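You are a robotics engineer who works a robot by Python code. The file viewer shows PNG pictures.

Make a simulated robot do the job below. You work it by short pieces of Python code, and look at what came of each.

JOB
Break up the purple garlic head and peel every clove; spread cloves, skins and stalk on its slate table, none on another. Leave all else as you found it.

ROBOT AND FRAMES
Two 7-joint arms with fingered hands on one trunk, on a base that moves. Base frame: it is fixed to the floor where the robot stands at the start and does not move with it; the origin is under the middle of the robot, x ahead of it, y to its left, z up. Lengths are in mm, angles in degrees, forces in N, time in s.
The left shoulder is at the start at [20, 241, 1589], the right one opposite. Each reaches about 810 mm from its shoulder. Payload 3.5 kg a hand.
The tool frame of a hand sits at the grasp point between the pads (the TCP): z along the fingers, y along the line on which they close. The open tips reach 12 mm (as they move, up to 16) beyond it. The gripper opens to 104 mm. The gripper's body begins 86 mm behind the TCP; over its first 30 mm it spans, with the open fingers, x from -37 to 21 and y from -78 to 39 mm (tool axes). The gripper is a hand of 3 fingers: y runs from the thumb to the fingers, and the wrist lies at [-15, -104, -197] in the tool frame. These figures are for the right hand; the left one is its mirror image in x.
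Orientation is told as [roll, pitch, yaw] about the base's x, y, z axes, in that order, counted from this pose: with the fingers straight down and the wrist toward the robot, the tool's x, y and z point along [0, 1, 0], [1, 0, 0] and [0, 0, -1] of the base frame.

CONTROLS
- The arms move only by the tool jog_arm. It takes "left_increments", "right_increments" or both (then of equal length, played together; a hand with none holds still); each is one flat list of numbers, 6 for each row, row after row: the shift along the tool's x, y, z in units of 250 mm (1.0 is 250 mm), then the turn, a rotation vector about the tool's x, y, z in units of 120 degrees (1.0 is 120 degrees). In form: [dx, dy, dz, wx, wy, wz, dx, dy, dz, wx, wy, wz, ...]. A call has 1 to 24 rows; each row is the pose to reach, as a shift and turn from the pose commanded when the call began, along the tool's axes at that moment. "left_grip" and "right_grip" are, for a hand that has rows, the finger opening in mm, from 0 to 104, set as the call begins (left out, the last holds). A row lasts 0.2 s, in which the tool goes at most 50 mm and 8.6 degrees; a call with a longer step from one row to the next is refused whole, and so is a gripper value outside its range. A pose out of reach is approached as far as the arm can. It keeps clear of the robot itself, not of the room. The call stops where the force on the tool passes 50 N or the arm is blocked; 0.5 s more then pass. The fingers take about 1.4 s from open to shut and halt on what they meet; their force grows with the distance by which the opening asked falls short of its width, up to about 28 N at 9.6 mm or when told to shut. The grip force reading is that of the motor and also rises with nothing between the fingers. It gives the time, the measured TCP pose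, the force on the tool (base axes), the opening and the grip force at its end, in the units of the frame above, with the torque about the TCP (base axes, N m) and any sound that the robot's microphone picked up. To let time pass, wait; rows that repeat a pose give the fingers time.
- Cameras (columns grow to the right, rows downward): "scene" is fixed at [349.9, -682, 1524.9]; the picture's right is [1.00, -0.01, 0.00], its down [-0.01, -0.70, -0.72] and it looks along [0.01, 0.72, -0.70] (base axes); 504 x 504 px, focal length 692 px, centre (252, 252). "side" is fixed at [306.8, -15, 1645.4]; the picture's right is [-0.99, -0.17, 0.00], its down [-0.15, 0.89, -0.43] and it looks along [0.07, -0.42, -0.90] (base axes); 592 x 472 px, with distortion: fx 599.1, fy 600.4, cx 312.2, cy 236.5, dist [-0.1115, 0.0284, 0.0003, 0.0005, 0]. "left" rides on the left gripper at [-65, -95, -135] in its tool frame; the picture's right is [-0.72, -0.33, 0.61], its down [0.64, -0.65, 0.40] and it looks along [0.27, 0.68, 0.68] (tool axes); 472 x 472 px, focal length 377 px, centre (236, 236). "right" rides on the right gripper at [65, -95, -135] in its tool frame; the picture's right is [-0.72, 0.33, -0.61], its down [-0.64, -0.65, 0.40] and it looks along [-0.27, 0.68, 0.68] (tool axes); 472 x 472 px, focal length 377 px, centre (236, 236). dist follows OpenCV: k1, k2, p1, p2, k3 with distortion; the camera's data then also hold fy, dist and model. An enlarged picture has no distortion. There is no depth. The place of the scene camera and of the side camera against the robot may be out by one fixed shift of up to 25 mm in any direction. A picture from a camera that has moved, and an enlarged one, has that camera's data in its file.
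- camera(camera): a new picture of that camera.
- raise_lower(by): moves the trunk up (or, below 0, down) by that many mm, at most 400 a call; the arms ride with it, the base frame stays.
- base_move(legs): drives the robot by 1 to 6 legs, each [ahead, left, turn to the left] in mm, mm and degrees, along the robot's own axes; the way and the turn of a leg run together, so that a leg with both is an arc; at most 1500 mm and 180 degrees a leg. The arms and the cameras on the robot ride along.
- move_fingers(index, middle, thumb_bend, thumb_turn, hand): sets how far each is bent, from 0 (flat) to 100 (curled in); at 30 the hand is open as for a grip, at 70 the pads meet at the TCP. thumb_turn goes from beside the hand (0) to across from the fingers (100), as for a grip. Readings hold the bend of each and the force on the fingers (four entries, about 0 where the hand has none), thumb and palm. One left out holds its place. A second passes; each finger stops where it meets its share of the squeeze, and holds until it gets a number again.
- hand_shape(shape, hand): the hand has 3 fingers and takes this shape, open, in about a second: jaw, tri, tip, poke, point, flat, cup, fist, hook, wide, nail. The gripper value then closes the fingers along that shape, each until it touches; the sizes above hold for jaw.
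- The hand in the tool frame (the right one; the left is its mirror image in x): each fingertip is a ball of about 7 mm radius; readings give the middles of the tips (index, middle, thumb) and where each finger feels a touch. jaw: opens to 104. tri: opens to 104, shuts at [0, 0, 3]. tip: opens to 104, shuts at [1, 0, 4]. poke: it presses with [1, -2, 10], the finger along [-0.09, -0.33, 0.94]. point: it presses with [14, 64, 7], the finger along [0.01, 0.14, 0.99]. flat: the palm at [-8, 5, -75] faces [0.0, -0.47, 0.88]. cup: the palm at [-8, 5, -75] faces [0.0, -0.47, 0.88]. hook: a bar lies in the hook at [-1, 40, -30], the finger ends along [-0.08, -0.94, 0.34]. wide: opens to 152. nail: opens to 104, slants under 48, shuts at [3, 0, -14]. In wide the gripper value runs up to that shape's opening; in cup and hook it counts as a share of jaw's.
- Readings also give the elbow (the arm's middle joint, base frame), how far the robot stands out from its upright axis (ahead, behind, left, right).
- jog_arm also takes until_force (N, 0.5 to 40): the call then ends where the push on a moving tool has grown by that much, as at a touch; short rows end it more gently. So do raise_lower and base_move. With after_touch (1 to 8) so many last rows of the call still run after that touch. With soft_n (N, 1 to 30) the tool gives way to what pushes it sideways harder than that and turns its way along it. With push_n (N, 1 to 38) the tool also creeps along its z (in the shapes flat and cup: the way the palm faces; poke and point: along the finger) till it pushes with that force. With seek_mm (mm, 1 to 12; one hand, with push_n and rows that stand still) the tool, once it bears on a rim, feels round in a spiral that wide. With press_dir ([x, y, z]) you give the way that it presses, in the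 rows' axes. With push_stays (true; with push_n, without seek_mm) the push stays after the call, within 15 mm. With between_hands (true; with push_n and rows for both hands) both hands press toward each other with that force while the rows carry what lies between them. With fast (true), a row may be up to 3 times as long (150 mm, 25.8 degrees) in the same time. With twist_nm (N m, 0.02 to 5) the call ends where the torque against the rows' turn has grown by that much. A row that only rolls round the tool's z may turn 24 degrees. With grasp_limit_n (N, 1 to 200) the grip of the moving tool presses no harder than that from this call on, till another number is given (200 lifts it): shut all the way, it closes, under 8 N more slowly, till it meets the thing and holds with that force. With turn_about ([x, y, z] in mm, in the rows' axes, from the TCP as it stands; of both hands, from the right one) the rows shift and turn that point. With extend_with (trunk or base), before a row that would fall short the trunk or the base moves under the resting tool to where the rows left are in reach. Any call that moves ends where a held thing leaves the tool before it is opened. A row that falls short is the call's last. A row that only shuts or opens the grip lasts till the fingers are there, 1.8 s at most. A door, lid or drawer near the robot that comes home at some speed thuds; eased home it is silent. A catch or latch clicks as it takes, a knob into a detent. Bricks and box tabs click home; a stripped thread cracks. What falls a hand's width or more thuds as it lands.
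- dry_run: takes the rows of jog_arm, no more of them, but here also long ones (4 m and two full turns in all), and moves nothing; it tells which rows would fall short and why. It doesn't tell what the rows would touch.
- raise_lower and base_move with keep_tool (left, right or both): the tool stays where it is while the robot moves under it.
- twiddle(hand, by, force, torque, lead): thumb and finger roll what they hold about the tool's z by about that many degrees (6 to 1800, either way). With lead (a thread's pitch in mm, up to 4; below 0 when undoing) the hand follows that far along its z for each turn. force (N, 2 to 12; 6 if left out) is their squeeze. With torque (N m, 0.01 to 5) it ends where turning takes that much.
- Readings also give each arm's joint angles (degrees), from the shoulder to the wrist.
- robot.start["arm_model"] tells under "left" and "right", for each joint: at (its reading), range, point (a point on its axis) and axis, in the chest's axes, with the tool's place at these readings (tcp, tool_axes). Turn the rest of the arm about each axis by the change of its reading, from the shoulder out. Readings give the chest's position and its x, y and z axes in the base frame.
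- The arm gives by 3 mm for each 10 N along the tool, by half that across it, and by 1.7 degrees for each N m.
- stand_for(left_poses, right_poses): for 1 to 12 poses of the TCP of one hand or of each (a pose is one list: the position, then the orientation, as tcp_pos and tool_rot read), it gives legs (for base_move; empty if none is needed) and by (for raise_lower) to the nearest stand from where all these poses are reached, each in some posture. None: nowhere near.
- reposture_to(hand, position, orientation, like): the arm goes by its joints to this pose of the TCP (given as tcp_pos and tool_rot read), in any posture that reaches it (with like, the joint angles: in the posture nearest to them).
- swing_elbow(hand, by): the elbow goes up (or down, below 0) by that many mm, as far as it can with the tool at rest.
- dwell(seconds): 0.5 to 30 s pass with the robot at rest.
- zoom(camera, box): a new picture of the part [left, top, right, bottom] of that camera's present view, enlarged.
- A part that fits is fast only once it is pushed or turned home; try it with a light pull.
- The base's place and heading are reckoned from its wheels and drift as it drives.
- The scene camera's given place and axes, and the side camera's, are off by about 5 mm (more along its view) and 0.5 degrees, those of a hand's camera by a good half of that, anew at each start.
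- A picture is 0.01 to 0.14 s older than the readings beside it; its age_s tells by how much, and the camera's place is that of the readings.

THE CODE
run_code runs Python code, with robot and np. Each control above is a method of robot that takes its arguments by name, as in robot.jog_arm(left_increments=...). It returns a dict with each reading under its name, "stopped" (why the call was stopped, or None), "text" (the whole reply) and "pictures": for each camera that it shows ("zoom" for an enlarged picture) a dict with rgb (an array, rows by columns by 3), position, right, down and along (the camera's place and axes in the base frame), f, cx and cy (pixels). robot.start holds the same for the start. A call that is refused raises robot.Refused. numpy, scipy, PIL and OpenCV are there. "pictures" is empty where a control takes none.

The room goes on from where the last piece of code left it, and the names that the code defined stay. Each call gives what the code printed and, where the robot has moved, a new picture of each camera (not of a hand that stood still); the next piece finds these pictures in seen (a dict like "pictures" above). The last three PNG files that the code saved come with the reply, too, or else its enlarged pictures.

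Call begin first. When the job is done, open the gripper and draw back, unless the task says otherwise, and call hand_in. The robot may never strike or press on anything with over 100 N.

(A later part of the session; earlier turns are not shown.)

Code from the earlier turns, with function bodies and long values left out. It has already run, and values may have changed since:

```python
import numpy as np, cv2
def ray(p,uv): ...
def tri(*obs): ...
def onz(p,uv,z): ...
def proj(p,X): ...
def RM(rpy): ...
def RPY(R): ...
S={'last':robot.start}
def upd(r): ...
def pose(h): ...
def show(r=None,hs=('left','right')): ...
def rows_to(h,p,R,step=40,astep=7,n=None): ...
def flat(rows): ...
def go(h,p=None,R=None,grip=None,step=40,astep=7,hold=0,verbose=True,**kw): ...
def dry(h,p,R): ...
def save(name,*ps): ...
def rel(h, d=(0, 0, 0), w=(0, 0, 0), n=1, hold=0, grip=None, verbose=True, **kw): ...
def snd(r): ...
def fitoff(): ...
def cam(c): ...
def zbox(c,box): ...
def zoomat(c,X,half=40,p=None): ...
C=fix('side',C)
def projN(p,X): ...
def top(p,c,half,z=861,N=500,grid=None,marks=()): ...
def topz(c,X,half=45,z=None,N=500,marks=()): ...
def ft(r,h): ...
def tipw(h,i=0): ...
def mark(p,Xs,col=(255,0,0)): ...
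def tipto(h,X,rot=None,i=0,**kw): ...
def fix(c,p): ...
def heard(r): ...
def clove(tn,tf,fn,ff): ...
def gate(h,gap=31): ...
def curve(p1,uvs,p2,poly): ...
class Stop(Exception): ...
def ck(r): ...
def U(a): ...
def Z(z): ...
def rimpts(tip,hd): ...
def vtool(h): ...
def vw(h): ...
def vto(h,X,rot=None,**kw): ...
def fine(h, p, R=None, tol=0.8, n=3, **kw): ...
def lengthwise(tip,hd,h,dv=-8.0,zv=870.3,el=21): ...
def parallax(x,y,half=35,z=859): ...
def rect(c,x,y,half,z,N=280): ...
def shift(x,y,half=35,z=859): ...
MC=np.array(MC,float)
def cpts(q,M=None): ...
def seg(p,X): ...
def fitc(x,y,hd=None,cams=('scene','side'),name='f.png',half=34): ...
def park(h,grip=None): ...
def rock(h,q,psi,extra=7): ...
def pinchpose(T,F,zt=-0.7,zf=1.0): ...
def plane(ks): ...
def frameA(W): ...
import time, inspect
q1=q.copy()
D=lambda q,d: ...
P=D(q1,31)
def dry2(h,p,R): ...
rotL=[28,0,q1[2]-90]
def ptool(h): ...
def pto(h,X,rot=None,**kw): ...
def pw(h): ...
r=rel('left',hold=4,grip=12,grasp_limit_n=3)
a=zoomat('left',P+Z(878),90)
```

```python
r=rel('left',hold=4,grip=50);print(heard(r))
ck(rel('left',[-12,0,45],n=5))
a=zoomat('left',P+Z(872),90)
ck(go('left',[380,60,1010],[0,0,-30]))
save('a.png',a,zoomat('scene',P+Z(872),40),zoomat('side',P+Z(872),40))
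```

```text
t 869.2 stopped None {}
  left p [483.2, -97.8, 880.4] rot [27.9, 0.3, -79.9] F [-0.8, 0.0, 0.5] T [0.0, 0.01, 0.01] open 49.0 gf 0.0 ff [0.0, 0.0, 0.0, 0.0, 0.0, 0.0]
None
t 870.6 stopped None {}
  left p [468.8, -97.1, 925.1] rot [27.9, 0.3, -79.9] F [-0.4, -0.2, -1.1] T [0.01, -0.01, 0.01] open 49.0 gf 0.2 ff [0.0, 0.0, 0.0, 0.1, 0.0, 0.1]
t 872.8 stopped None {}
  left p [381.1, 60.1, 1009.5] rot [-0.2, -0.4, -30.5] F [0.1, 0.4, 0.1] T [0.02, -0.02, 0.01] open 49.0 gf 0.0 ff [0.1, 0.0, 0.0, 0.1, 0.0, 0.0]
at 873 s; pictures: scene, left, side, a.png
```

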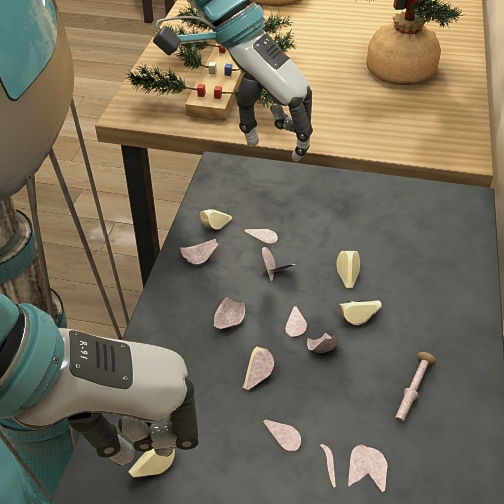

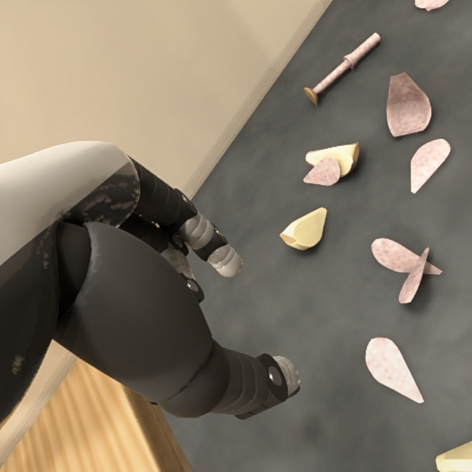

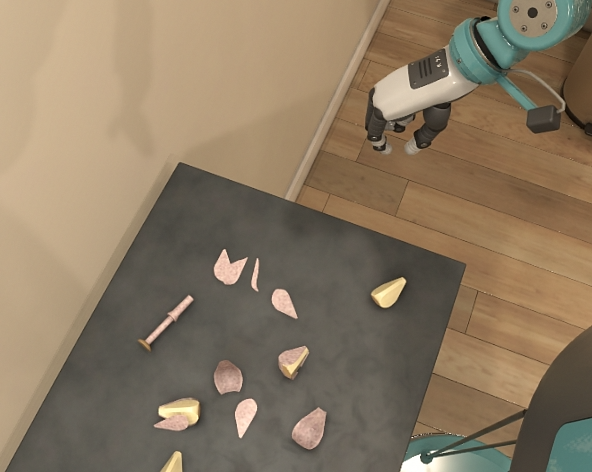

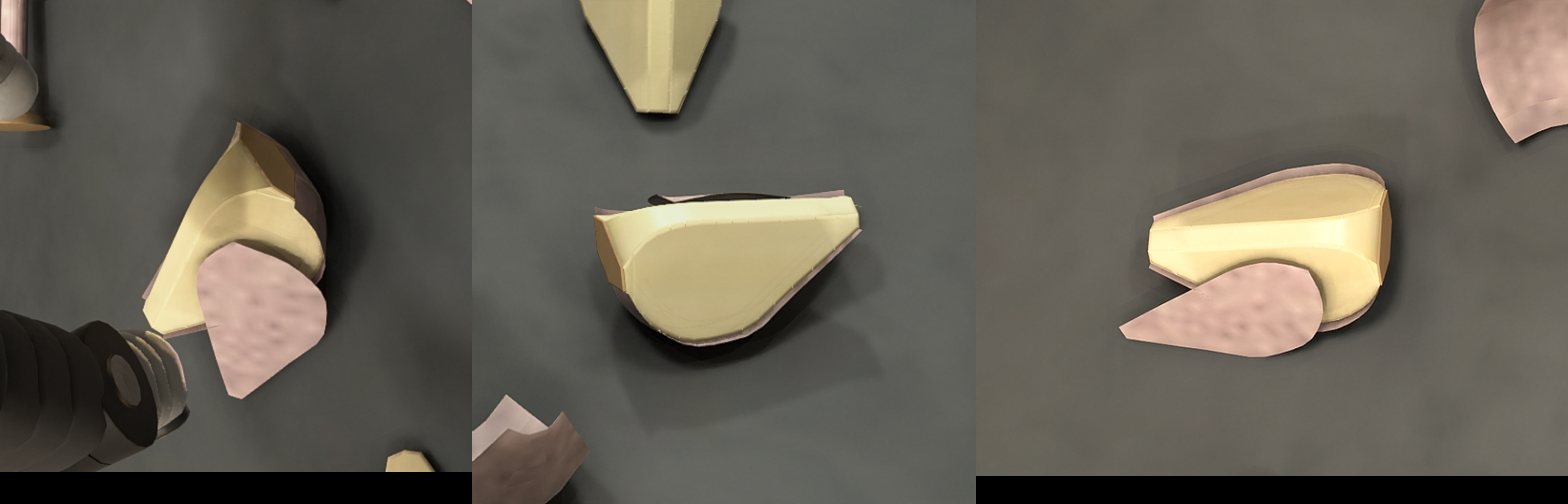

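```python
sa=zoomat('scene',P+Z(872),40);sb=zoomat('side',P+Z(872),40)
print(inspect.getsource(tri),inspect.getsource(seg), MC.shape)
print('tip',tri([(sa,(385,212)),(sb,(176,243))]) if True else 0)
```

```text
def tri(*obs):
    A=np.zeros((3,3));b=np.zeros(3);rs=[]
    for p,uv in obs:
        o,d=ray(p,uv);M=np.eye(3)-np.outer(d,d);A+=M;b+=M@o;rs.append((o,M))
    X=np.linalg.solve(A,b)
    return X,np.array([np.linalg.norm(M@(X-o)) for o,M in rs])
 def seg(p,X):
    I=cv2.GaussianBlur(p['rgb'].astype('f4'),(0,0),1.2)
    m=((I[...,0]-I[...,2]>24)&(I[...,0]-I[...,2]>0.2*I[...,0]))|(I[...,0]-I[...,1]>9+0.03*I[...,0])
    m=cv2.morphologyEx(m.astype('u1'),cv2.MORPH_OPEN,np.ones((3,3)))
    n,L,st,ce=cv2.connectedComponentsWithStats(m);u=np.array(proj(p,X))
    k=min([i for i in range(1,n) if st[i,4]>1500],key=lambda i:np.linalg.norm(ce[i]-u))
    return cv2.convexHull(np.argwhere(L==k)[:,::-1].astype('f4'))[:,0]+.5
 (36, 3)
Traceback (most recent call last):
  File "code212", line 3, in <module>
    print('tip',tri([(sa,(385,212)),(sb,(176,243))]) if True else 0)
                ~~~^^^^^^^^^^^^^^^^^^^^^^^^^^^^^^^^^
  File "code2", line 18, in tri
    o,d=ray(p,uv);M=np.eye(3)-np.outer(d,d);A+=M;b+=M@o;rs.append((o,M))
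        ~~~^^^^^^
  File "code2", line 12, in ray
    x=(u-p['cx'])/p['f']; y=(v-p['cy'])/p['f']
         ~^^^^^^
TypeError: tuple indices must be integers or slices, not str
at 873 s; pictures: 1722_zoom.png, 1724_zoom.png
```

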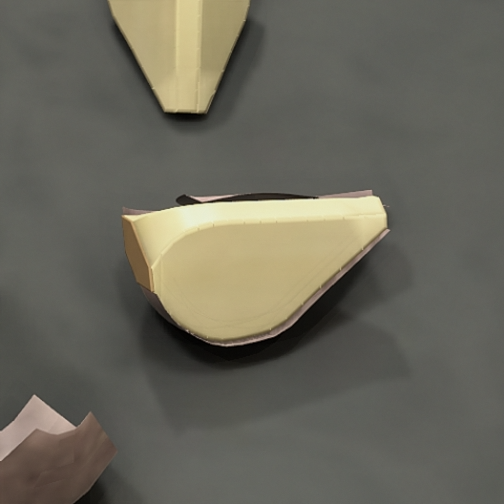

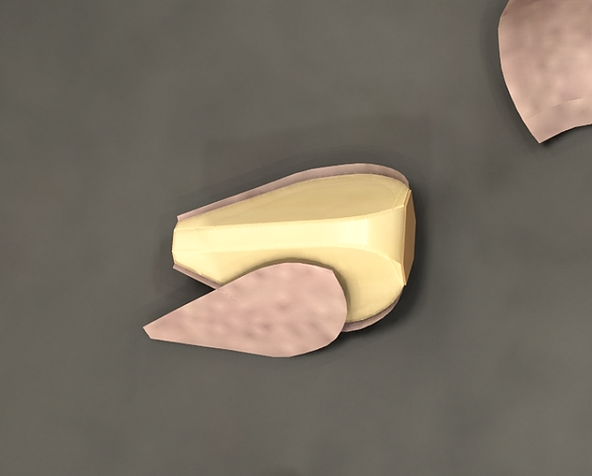

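```python
print('tip',tri((sa,(385,212)),(sb,(174,243))))
print('foot',tri((sa,(136,250)),(sb,(409,238))))
print('ridge tip',tri((sa,(378,203)),(sb,(180,240))))
q,T,F=fitc(488,-97,10,cams=('scene',))
```

```text
tip (array([509.6, -91.3, 878.2]), array([0.1, 0.1]))
foot (array([ 459.7, -100.9,  878.4]), array([0.1, 0.1]))
ridge tip (array([507.7, -91.7, 881.4]), array([0.2, 0.2]))
pivot 485.7 -95.4 hd 13.9 pitch 27.4 dz -0.1 rms 0.41 tip [508.9 -89.6 876. ] foot [ 461.4 -101.4  876. ]
at 873 s; pictures: f.png
```

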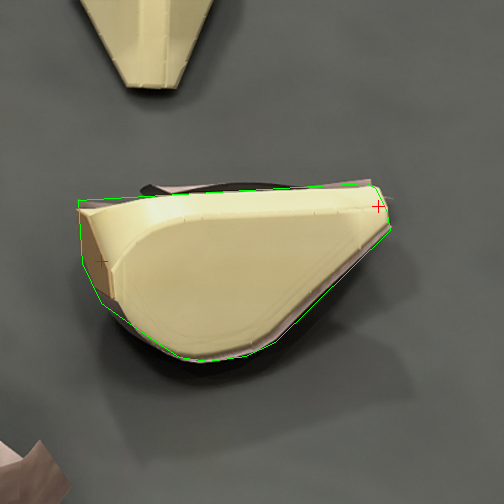

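```python
def pinchrev(T,F,zt=-0.7,zf=1.0,roll=0):
    ax=(T-F)/np.linalg.norm(T-F)
    ix=T+Z(zt)+6.5*ax;th=F+Z(zf)-8*ax
    dv=ix-th;el=np.degrees(np.arcsin(-dv[2]/np.linalg.norm(dv)))-1;psi=np.degrees(np.arctan2(dv[1],dv[0]))
    R=RM([roll,el,psi]);return (th+ix)/2-R@np.array([0,0,3.6]),R,th,ix
T=np.array([509,-91.4,878.2]);F=np.array([460,-100.9,877.3])
G,R,th,ix=pinchrev(T,F);print(G,th,ix)
ck(go('right',[330,-280,1030],[0,0,10],grip=57,verbose=False))
ck(go('right',G+Z(60),R,verbose=False))
ck(go('right',G+Z(18),R,step=8,hold=1,until_force=3,verbose=False))
ck(go('right',G,R,step=4,hold=1,until_force=2));r=fine('right',G);ft(r,'right');print(tipw('right',0),tipw('right',2))
C=(T+F)/2
save('a.png',zoomat('right',C,100),zoomat('scene',C,40),zoomat('left',C,60))
```

```text
[483.7 -96.3 881.5] [ 452.1 -102.4  878.2] [515.4 -90.2 877.6]
['right hand out of reach, approached as far as the arm can: row 4 (row 4: joint 1 at its end (1 is at the shoulder); short by 22.0 mm and 0.0 degrees)']
Traceback (most recent call last):
  File "code214", line 8, in <module>
    ck(go('right',[330,-280,1030],[0,0,10],grip=57,verbose=False))
    ~~^^^^^^^^^^^^^^^^^^^^^^^^^^^^^^^^^^^^^^^^^^^^^^^^^^^^^^^^^^^^
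  File "code121", line 5, in ck
    print([l for l in r['text'].split('\n') if 'reach' in l]); raise Stop('reach')
                                                               ^^^^^^^^^^^^^^^^^^^
Stop: reach
at 874 s; pictures: scene, right, side
```

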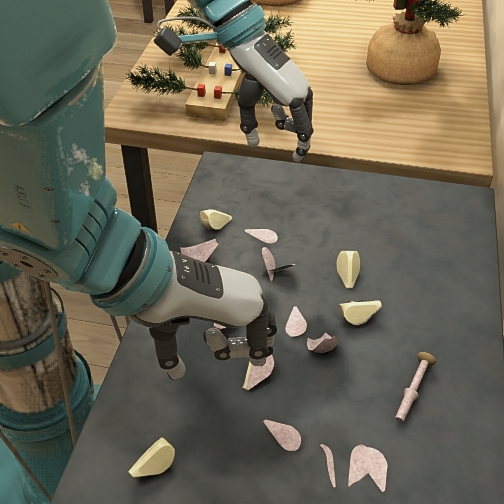

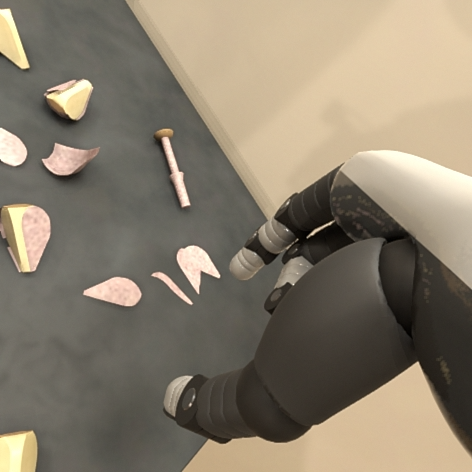

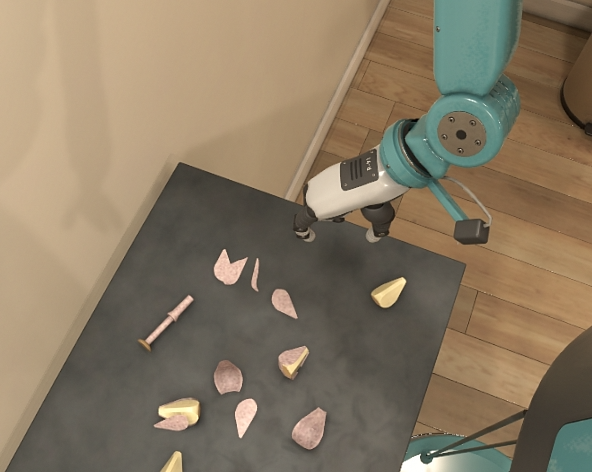

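```python
r=S['last'];print(r['right_joint angles'],r['right_elbow'],r['right_tcp_pos'],r['left_joint angles'],r['left_elbow'])
print([ (j['at'],j['range']) for j in robot.start['arm_model']['right']['joints']] if 'joints' in robot.start['arm_model']['right'] else robot.start['arm_model']['right'])
dry2('right',[430,-300,1000],[0,0,10]);dry2('right',G+Z(60),R);dry2('right',G,R)
```

```text
[-67.4, 138.9, 0.5, 131.3, 161.9, 50.0, -37.0] [251.5, -435.7, 1490.3] [319.7, -298.1, 1034.8] [28.6, 30.6, -62.7, 112.1, 16.6, -65.9, 38.0] [166.2, 369.5, 1197.0]
{'at': [-38.28, 45.82, 11.75, 111.91, 36.66, -38.85, 12.43], 'range': [[-66.0, 170.0], [-23.0, 147.0], [-147.0, 147.0], [2.0, 144.0], [-164.0, 164.0], [-115.0, 115.0], [-172.0, 172.0]], 'point': [[20.0, -173.5, 0.0], [20.0, -240.5, 0.0], [-19.1, -305.4, -49.5], [-85.5, -460.9, -179.1], [-2.5, -469.4, -221.5], [178.9, -443.7, -269.2], [212.0, -443.7, -313.1]], 'axis': [[0.0, -1.0, 0.0], [-0.7849, 0.0, 0.6196], [-0.4318, -0.7172, -0.547], [0.2753, -0.6823, 0.6773], [0.958, 0.1359, -0.2524], [0.173, -0.9762, 0.1307], [0.6027, -0.0001, -0.798]], 'slides': [False, False, False, False, False, False, False], 'tcp': [283.5, -428.7, -466.4], 'tool_axes': [[-0.0012, 1.0, -0.001], [1.0, 0.0012, 0.001], [0.001, -0.001, -1.0]]}
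right [ 430 -300 1000] [ 0.  0. 10.] right hand would fall short: row 1, 2, 3, 4, 5, 6 (row 1: joint 1, 2 at its end (1 is at the shoulder); short by 10.0 mm and 0.0 degrees; another posture of the arm reach
right [484. -96. 941.]  right hand would fall short: row 1, 2, 3, 4, 5, 6 (row 1: joint 1 at its end (1 is at the shoulder); short by 45.0 mm and 0.0 degrees; another posture of the arm reaches 
right [484. -96. 881.]  right hand would fall short: row 1, 2, 3, 4, 5, 6 (row 1: joint 1 at its end (1 is at the shoulder); short by 50.0 mm and 0.0 degrees; another posture of the arm reaches
at 874 s; pictures: scene, side
```

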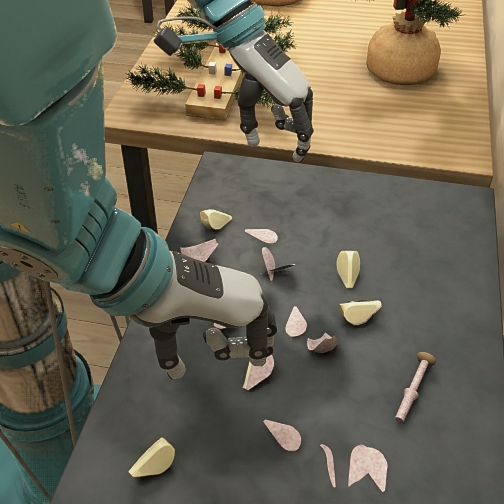

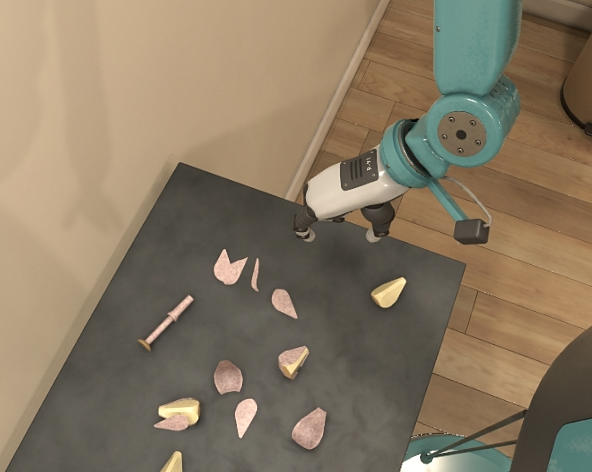

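```python
r=upd(robot.swing_elbow(hand='right',by=-250));print(r['text'][:300]);print(r['right_joint angles'],r['right_elbow'],r['right_tcp_pos'])
dry2('right',G+Z(60),R);dry2('right',G,R)
```

```text
t: 874.8
left_tcp_pos: [381.4, 60.3, 1009.5]
left_tool_rot: [-0.2, -0.4, -30.5]
left_wrist_force: [0.1, 0.9, 0.7]
left_ft_torque: [-0.01, 0.02, 0.02]
left_opening: 49.0
left_grip_force: 0.1
left_shape: tip
left_bend: [50.0, 93.0, 51.0, 100.0]
left_finger forces: [0.0, 0.0, 0.1, 0.1, 0.1, 0.0]
left_f
[-67.0, 135.0, 2.4, 131.5, 163.7, 48.7, -42.2] [235.9, -453.5, 1487.2] [320.7, -297.7, 1035.9]
right [484. -96. 941.]  right hand would fall short: row 1, 2, 3, 4, 5, 6 (row 1: joint 1 at its end (1 is at the shoulder); short by 45.0 mm and 0.0 degrees; another posture of the arm reaches 
right [484. -96. 881.]  right hand would fall short: row 1, 2, 3, 4, 5, 6 (row 1: joint 1 at its end (1 is at the shoulder); short by 50.0 mm and 0.0 degrees; another posture of the arm reaches
at 875 s; pictures: scene, side
```

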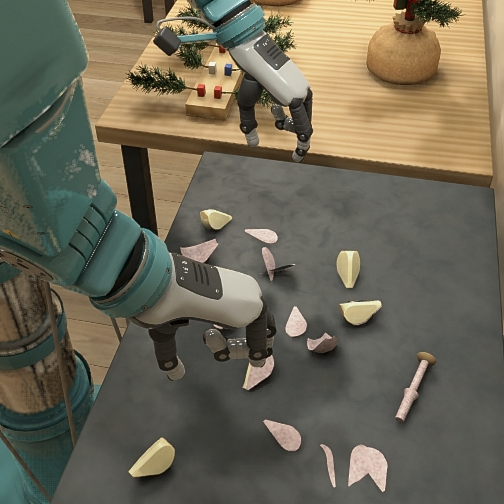

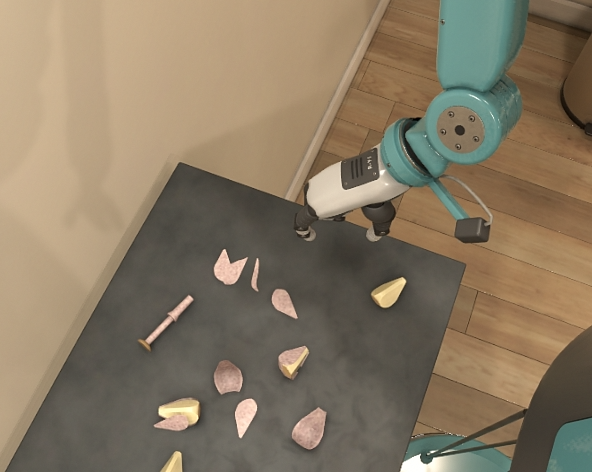

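```python
ck(go('right',[290,-380,1090],[0,0,10]))
r=upd(robot.reposture_to(hand='right',position=[320,-380,1090],orientation=[0,0,10],like=[-20,45,12,112,30,-45,12]))
show(r,'right');print(r['stopped'],r.get('heard'),r['right_joint angles'],r['right_elbow'])
dry2('right',G+Z(60),R);dry2('right',G,R)
```

```text
t 875.9 stopped None {}
  right p [290.3, -381.2, 1090.0] rot [0.2, -0.1, 9.9] F [0.0, 0.3, -1.2] T [0.01, -0.06, -0.04] open 55.6 gf 0.1 ff [0.0, 0.0, 0.0, 0.0, 0.0, 0.0]
t 878.5 stopped None {}
  right p [319.5, -381.3, 1089.6] rot [0.4, 0.0, 9.8] F [0.0, -0.7, 0.0] T [0.01, 0.03, 0.02] open 55.7 gf 0.0 ff [0.0, 0.1, 0.0, 0.0, 0.1, 0.0]
None None [-33.2, 52.7, 22.1, 130.2, 49.2, -60.3, 11.6] [-50.3, -487.9, 1272.6]
right [484. -96. 941.]  every row is in reach
right [484. -96. 881.]  every row is in reach
at 879 s; pictures: scene, right, side
```

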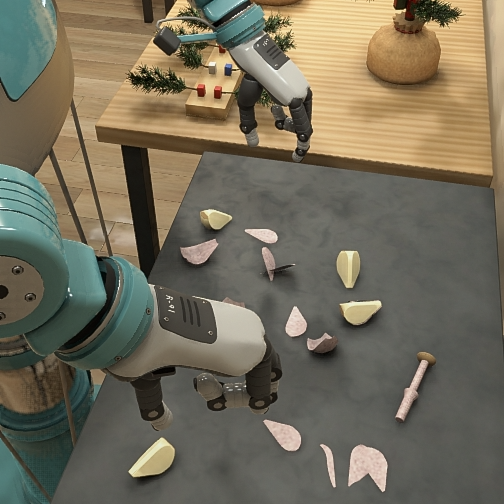

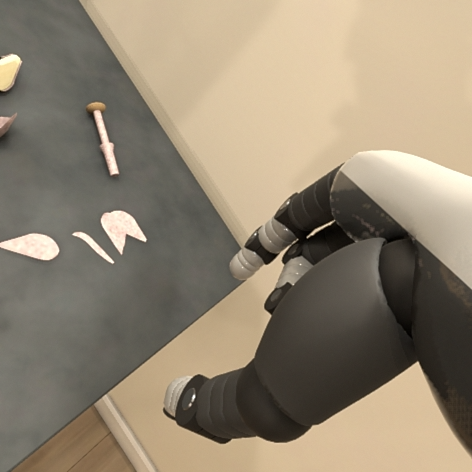

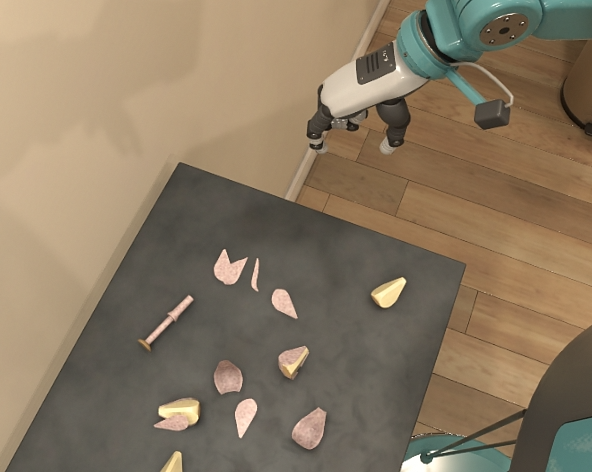

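```python
ck(go('left',[370,110,1030],[0,0,-30],verbose=False))
ck(go('right',G+Z(70),R,grip=57,verbose=False))
ck(go('right',G+Z(18),R,step=8,hold=1,until_force=3,verbose=False))
ck(go('right',G,R,step=4,hold=1,until_force=2));r=fine('right',G);ft(r,'right');print(tipw('right',0),tipw('right',2))
C=(T+F)/2
save('a.png',zoomat('right',C,100),zoomat('scene',C,40),zoomat('left',C,60))
```

```text
t 885.8 stopped None {}
  right p [482.9, -96.8, 880.1] rot [-0.1, -0.1, 10.5] F [0.8, 0.0, 0.4] T [0.0, 0.0, 0.03] open 55.4 gf 0.0 ff [0.0, 0.0, 0.1, 0.0, 0.1, 0.0]
t 887.4 stopped None {}
  right p [483.0, -97.5, 881.4] rot [0.0, -0.1, 10.5] F [-1.0, 1.1, -0.2] T [0.01, -0.02, 0.01] open 55.2 gf 0.1 ff [0.0, 0.1, 0.0, 0.0, 0.1, 0.0]
   tips [[0.3, 35.3, 4.1], [-9.2, -4.2, -47.1], [0.3, -36.9, 3.0]] touch None
[517.7 -90.8 877.4] [ 446.7 -103.9  878.3]
at 887 s; pictures: scene, right, left, side, a.png
```

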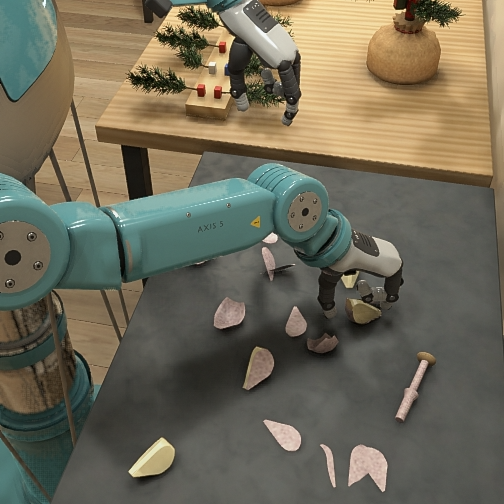

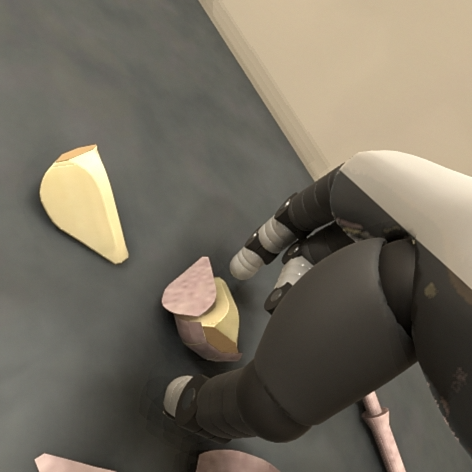

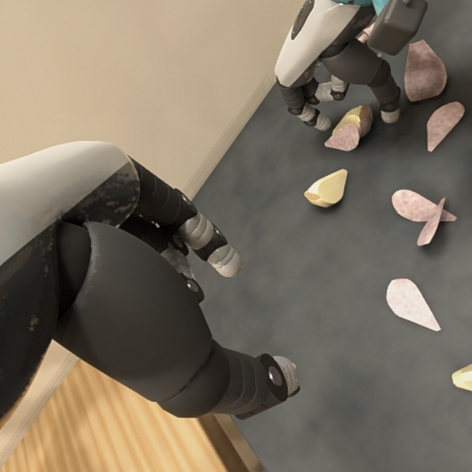

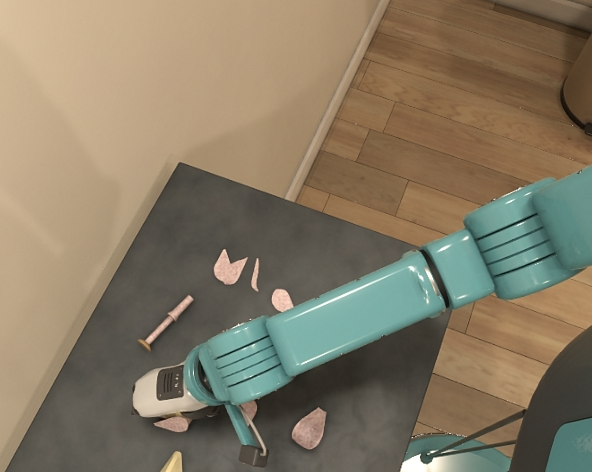

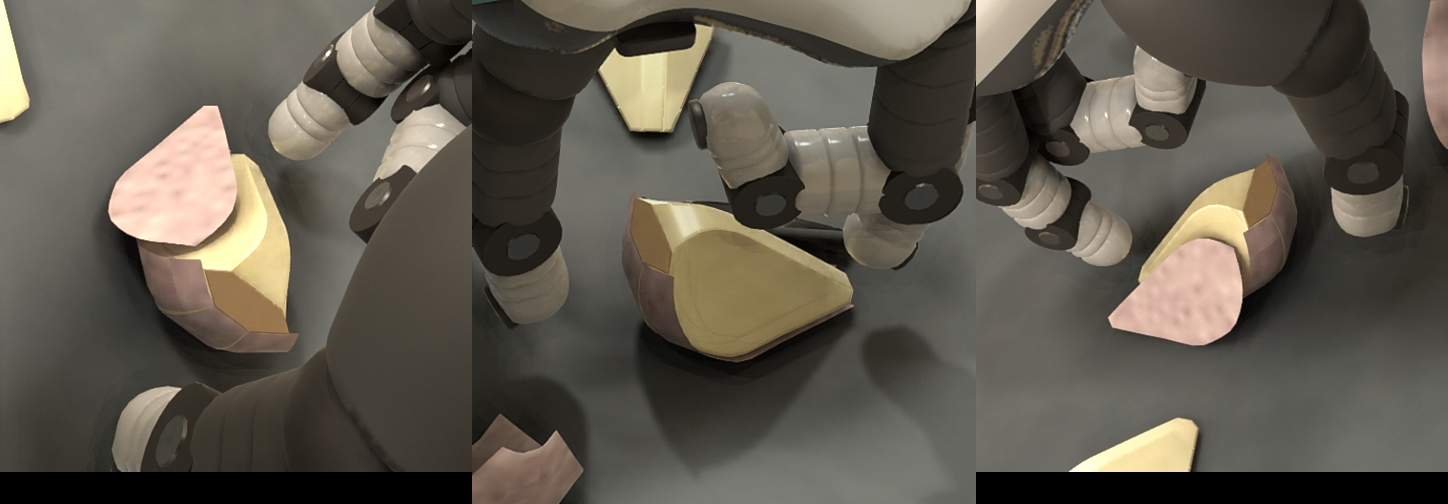

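```python
ck(rel('right',[0,0,60],n=5,verbose=False))
def park(h,grip=None):
    if h=='right': return ck(go('right',[300,-390,1060],[0,0,10],grip=grip,verbose=False))
    return ck(go('left',[370,110,1030],[0,0,-30],grip=grip,verbose=False))
park('right');print(S['last']['right_joint angles'])
C=np.array([497,-85,870.])
sa=zoomat('scene',C,40);sb=zoomat('side',C,40);sc=zoomat('left',C,50)
save('a.png',sa,sb,sc)
save('b.png',top(sb,C,45,z=862),top(sc,C,45,z=862))
```

```text
[-52.4, 65.9, 24.1, 128.2, 43.1, -40.3, 25.0]
at 891 s; pictures: scene, right, side, a.png, b.png
```

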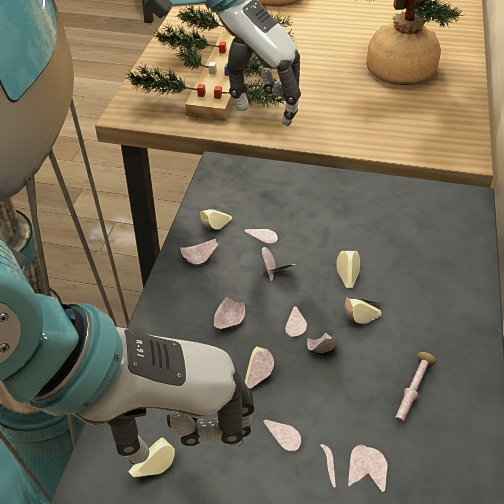

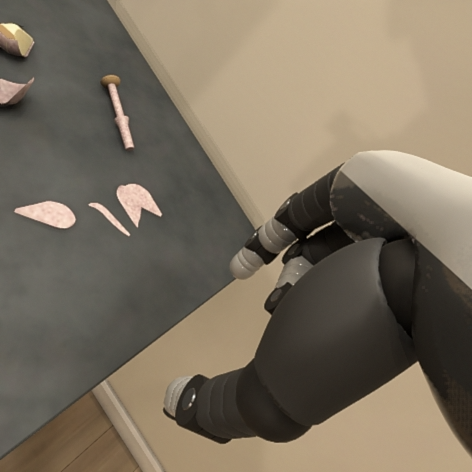

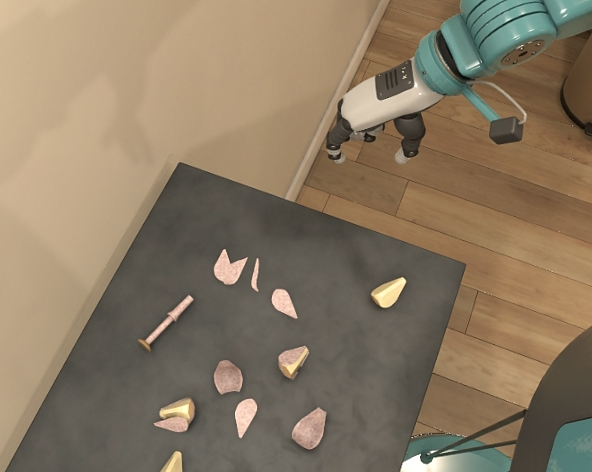

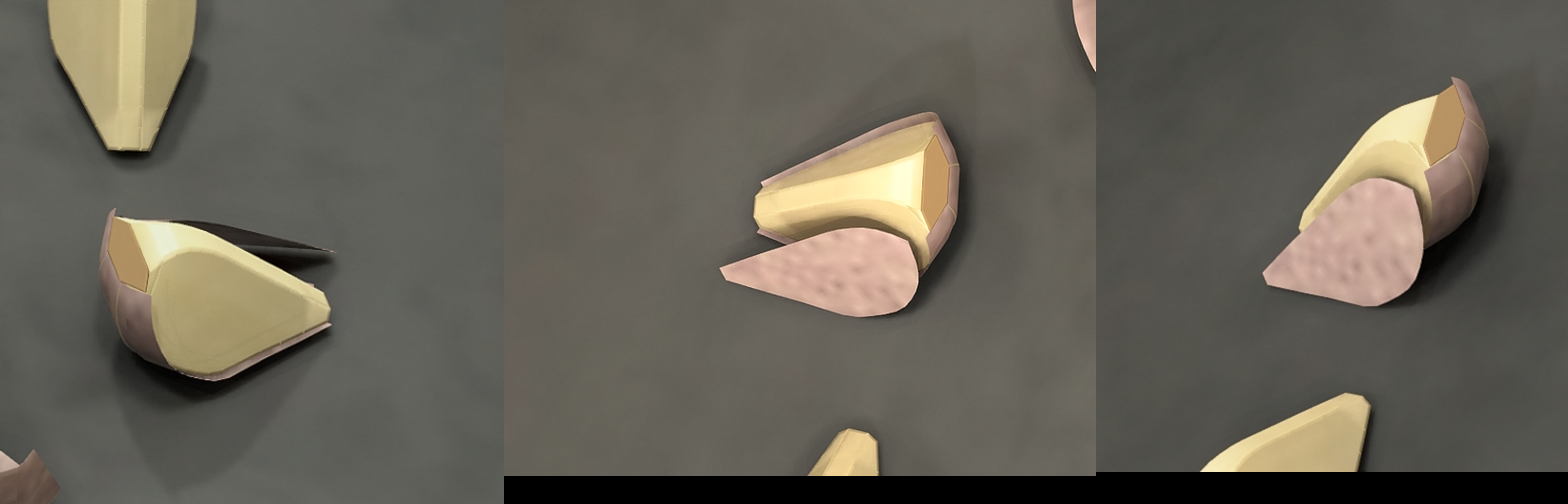

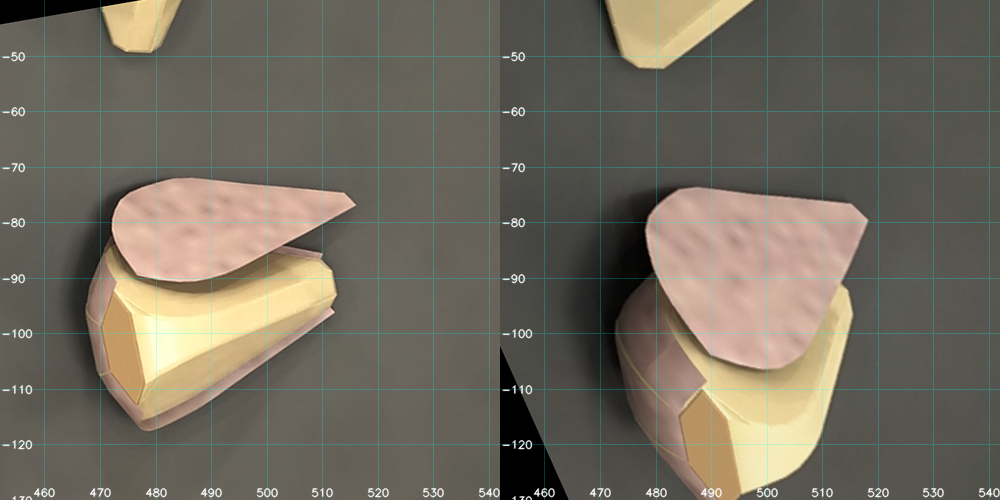

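```python
r=upd(robot.hand_shape(shape='point',hand='right'));r=upd(robot.dwell(seconds=0.6));ft(r,'right')
for pt in(-10,0,10):
    Rr=RM([0,pt,20]);t=np.array(r['right_fingertips'],float);print(pt,[(Rr@(x-t[0])).round(0) for x in t[1:]])
print(tri((sa,(335,252)),(sb,(720-504,267))), tri((sb,(720-504,267)),(sc,(1263-1096,273))), tri((sb,(860-504,227)),(sc,(1385-1096,178))))
```

```text
tips [[13.3, 63.2, 0.3], [-10.6, -7.1, -58.3], [18.3, 31.8, -26.8]] touch None
-10 [array([-66., -50.,  46.]), array([-35.,  -7.,  21.])]
0 [array([-58., -47.,  59.]), array([-31.,  -6.,  27.])]
10 [array([-47., -43.,  70.]), array([-26.,  -4.,  32.])]
(array([515.6, -77.2, 861.7]), array([0.4, 0.4])) (array([514.7, -77. , 866.2]), array([0.3, 0.3])) (array([480.8, -89.3, 885.8]), array([1.9, 1.9]))
at 894 s; pictures: scene, right, side
```

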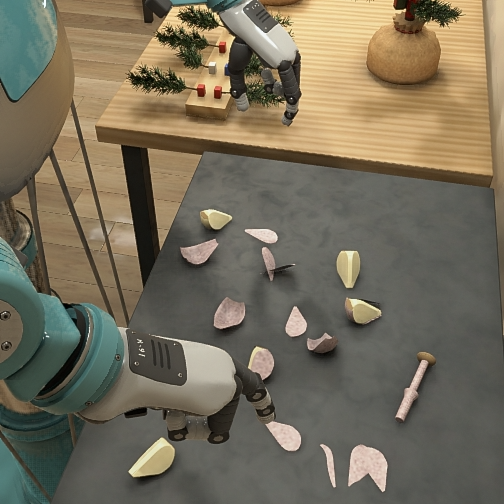

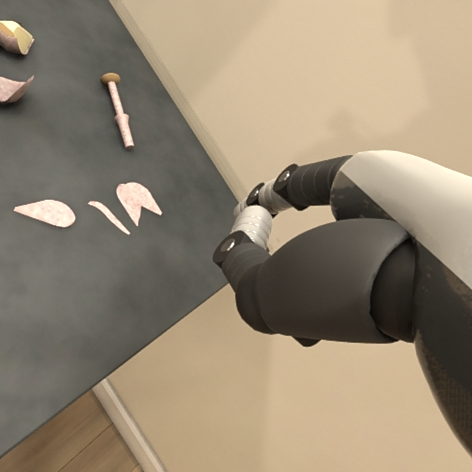

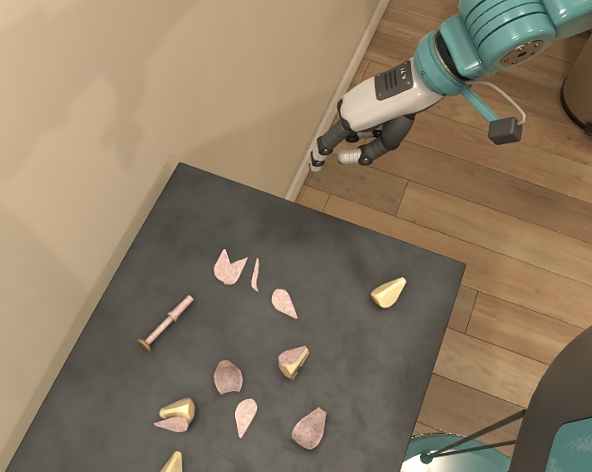

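```python
upd(robot.hand_shape(shape='tip',hand='right'))
r=upd(robot.hand_shape(shape='point',hand='left'));r=upd(robot.dwell(seconds=0.6));ft(r,'left')
X=np.array([507.5,-75.5,0])
ck(tipto('left',X+Z(930),[0,-5,-55],verbose=False))
ck(tipto('left',X+Z(882),step=10,hold=1,until_force=2.5));print(tipw('left',0),tipw('left',2))
ck(tipto('left',X+Z(875),step=2,hold=1,until_force=2));print(tipw('left',0));ft(S['last'],'left')
C=X+Z(868)
save('a.png',zoomat('left',C,70),zoomat('scene',C,35),zoomat('side',C,35))
```

```text
tips [[-13.7, 62.8, 0.2], [9.9, -6.9, -58.4], [-17.1, 31.9, -26.7]] touch None
t 900.9 stopped None {}
  left p [484.1, -14.1, 875.6] rot [0.1, -4.7, -55.1] F [0.1, -0.1, -0.2] T [0.01, -0.01, -0.02] open 0.0 gf 0.1 ff [0.0, 0.0, 0.0, 0.0, 0.1, 0.1]
[508.7 -73.3 880.5] [487.  -46.5 904.9]
t 902.1 stopped None {}
  left p [483.0, -17.5, 871.2] rot [0.2, -4.7, -55.1] F [-0.5, -0.2, -0.4] T [-0.03, 0.0, -0.01] open 0.0 gf 0.1 ff [0.0, 0.1, 0.1, 0.1, 0.1, 0.0]
[507.6 -76.7 876.1]
   tips [[-13.7, 62.8, 0.2], [9.9, -6.9, -58.4], [-16.1, 30.5, -26.9]] touch None
at 902 s; pictures: scene, left, side, a.png
```

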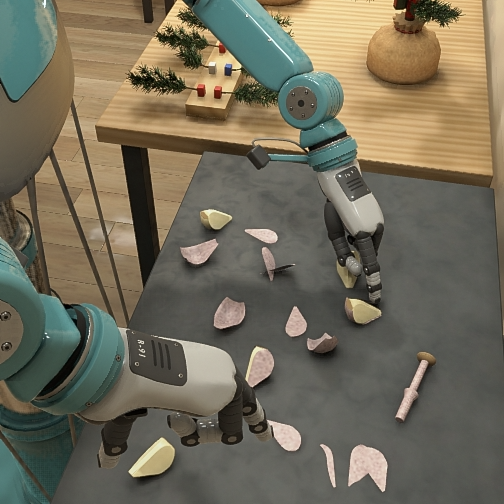

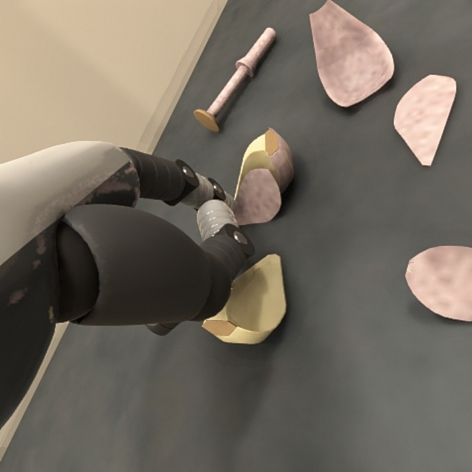

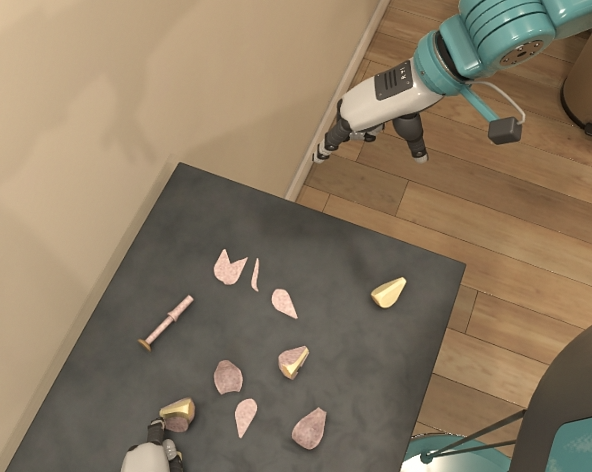

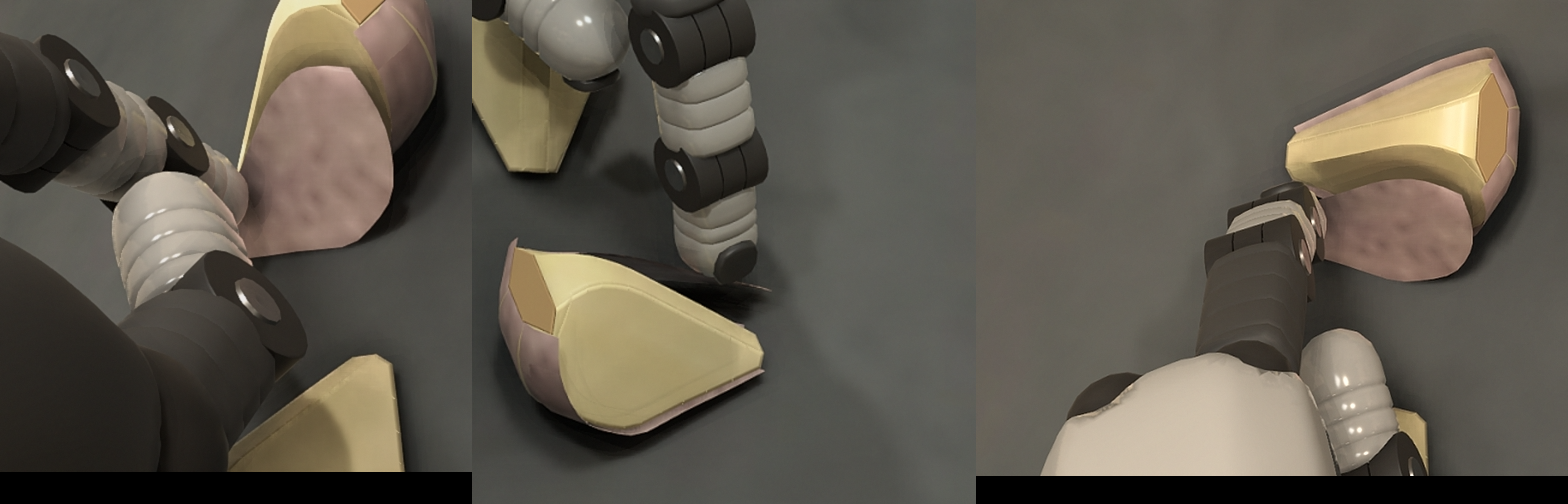

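```python
def ffi(h,i=0): return S['last'][h+'_finger forces'][i]
for k in range(9):
    r=rel('left',[0,0,-1.2],hold=1,verbose=False);print(tipw('left',0),ffi('left'),r.get('left_touch'),heard(r))
    if ffi('left')>0.5:break
save('a.png',zoomat('left',C,70),zoomat('scene',C,35),zoomat('side',C,35))
```

```text
[507.9 -76.7 874.1] 0.1 None None
[506.3 -76.9 873.4] 0.0 None None
[507.8 -76.9 872.8] 0.0 None None
[508.6 -76.3 872.3] 0.0 None None
[508.2 -76.6 869.4] 0.0 None None
[506.8 -77.  869.2] 0.0 None None
[507.6 -77.1 868.5] 0.3 None None
[507.1 -77.1 867.9] 0.3 [[-14.5, 62.2, 5.8], None, None] None
[508.8 -78.5 865.9] 1.9 [[-13.9, 63.6, 5.4], None, None] None
at 907 s; pictures: scene, left, side, a.png
```

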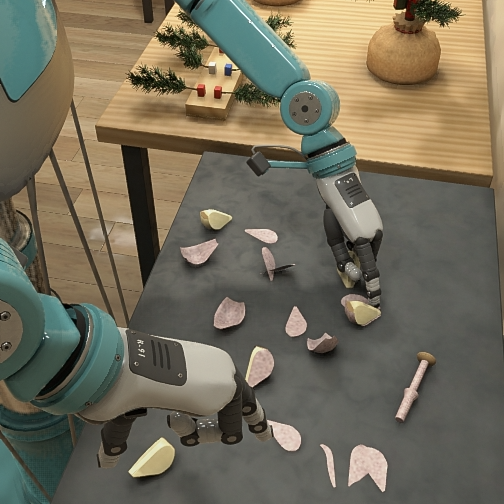

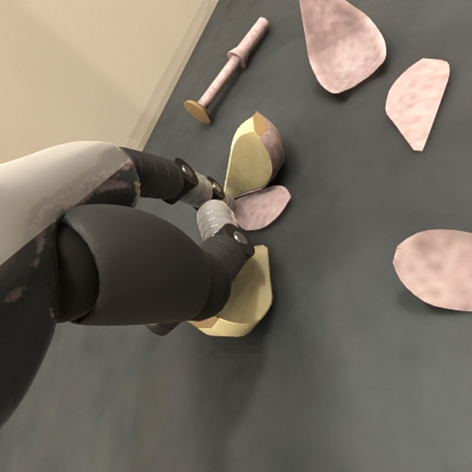

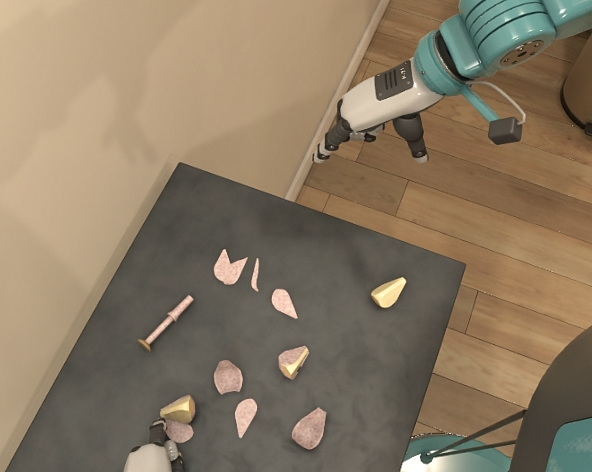

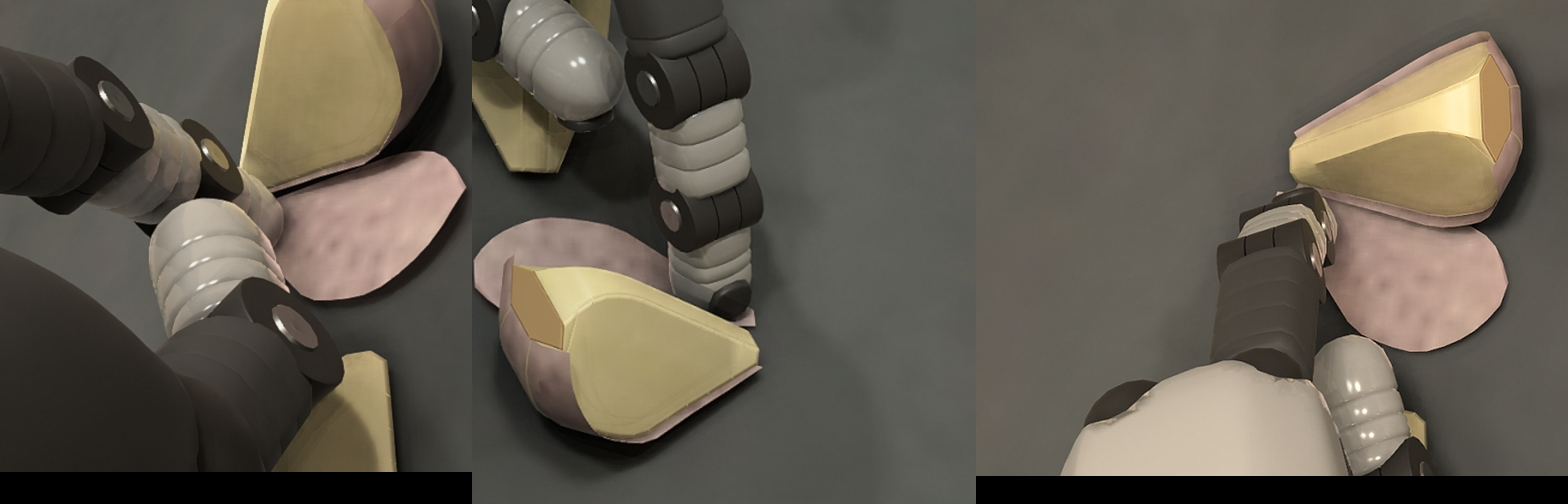

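```python
p0,R0=pose('left')
dry2('left',p0+[62,36,0],R0)
r=ck(rel('left',[8,10,0],n=3,hold=1));print(tipw('left',0),ffi('left'))
a=zoomat('side',C,45)
r=ck(rel('left',[54,26,0],n=10,hold=1));print(tipw('left',0),ffi('left'))
save('a.png',a,zoomat('scene',C+[30,10,0],55),zoomat('side',C+[30,10,0],55))
```

```text
left [546.  18. 861.]  every row is in reach
t 908.1 stopped None {}
  left p [478.6, -4.8, 860.8] rot [0.1, -4.9, -55.2] F [-1.4, 0.2, 1.4] T [-0.05, -0.01, 0.0] open 95.8 gf 0.1 ff [0.7, 0.1, 0.0, 0.0, 0.4, 0.1]
[444.5 -58.9 868.9] 0.7
t 911.0 stopped None {}
  left p [487.1, 50.6, 863.8] rot [0.0, -5.5, -55.4] F [-2.5, -2.8, 7.1] T [-0.23, -0.13, -0.07] open 95.8 gf 0.1 ff [0.0, 0.0, 0.0, 0.0, 8.6, 0.0]
[451.   -3.9 872.5] 0.0
at 911 s; pictures: scene, left, side, a.png
```

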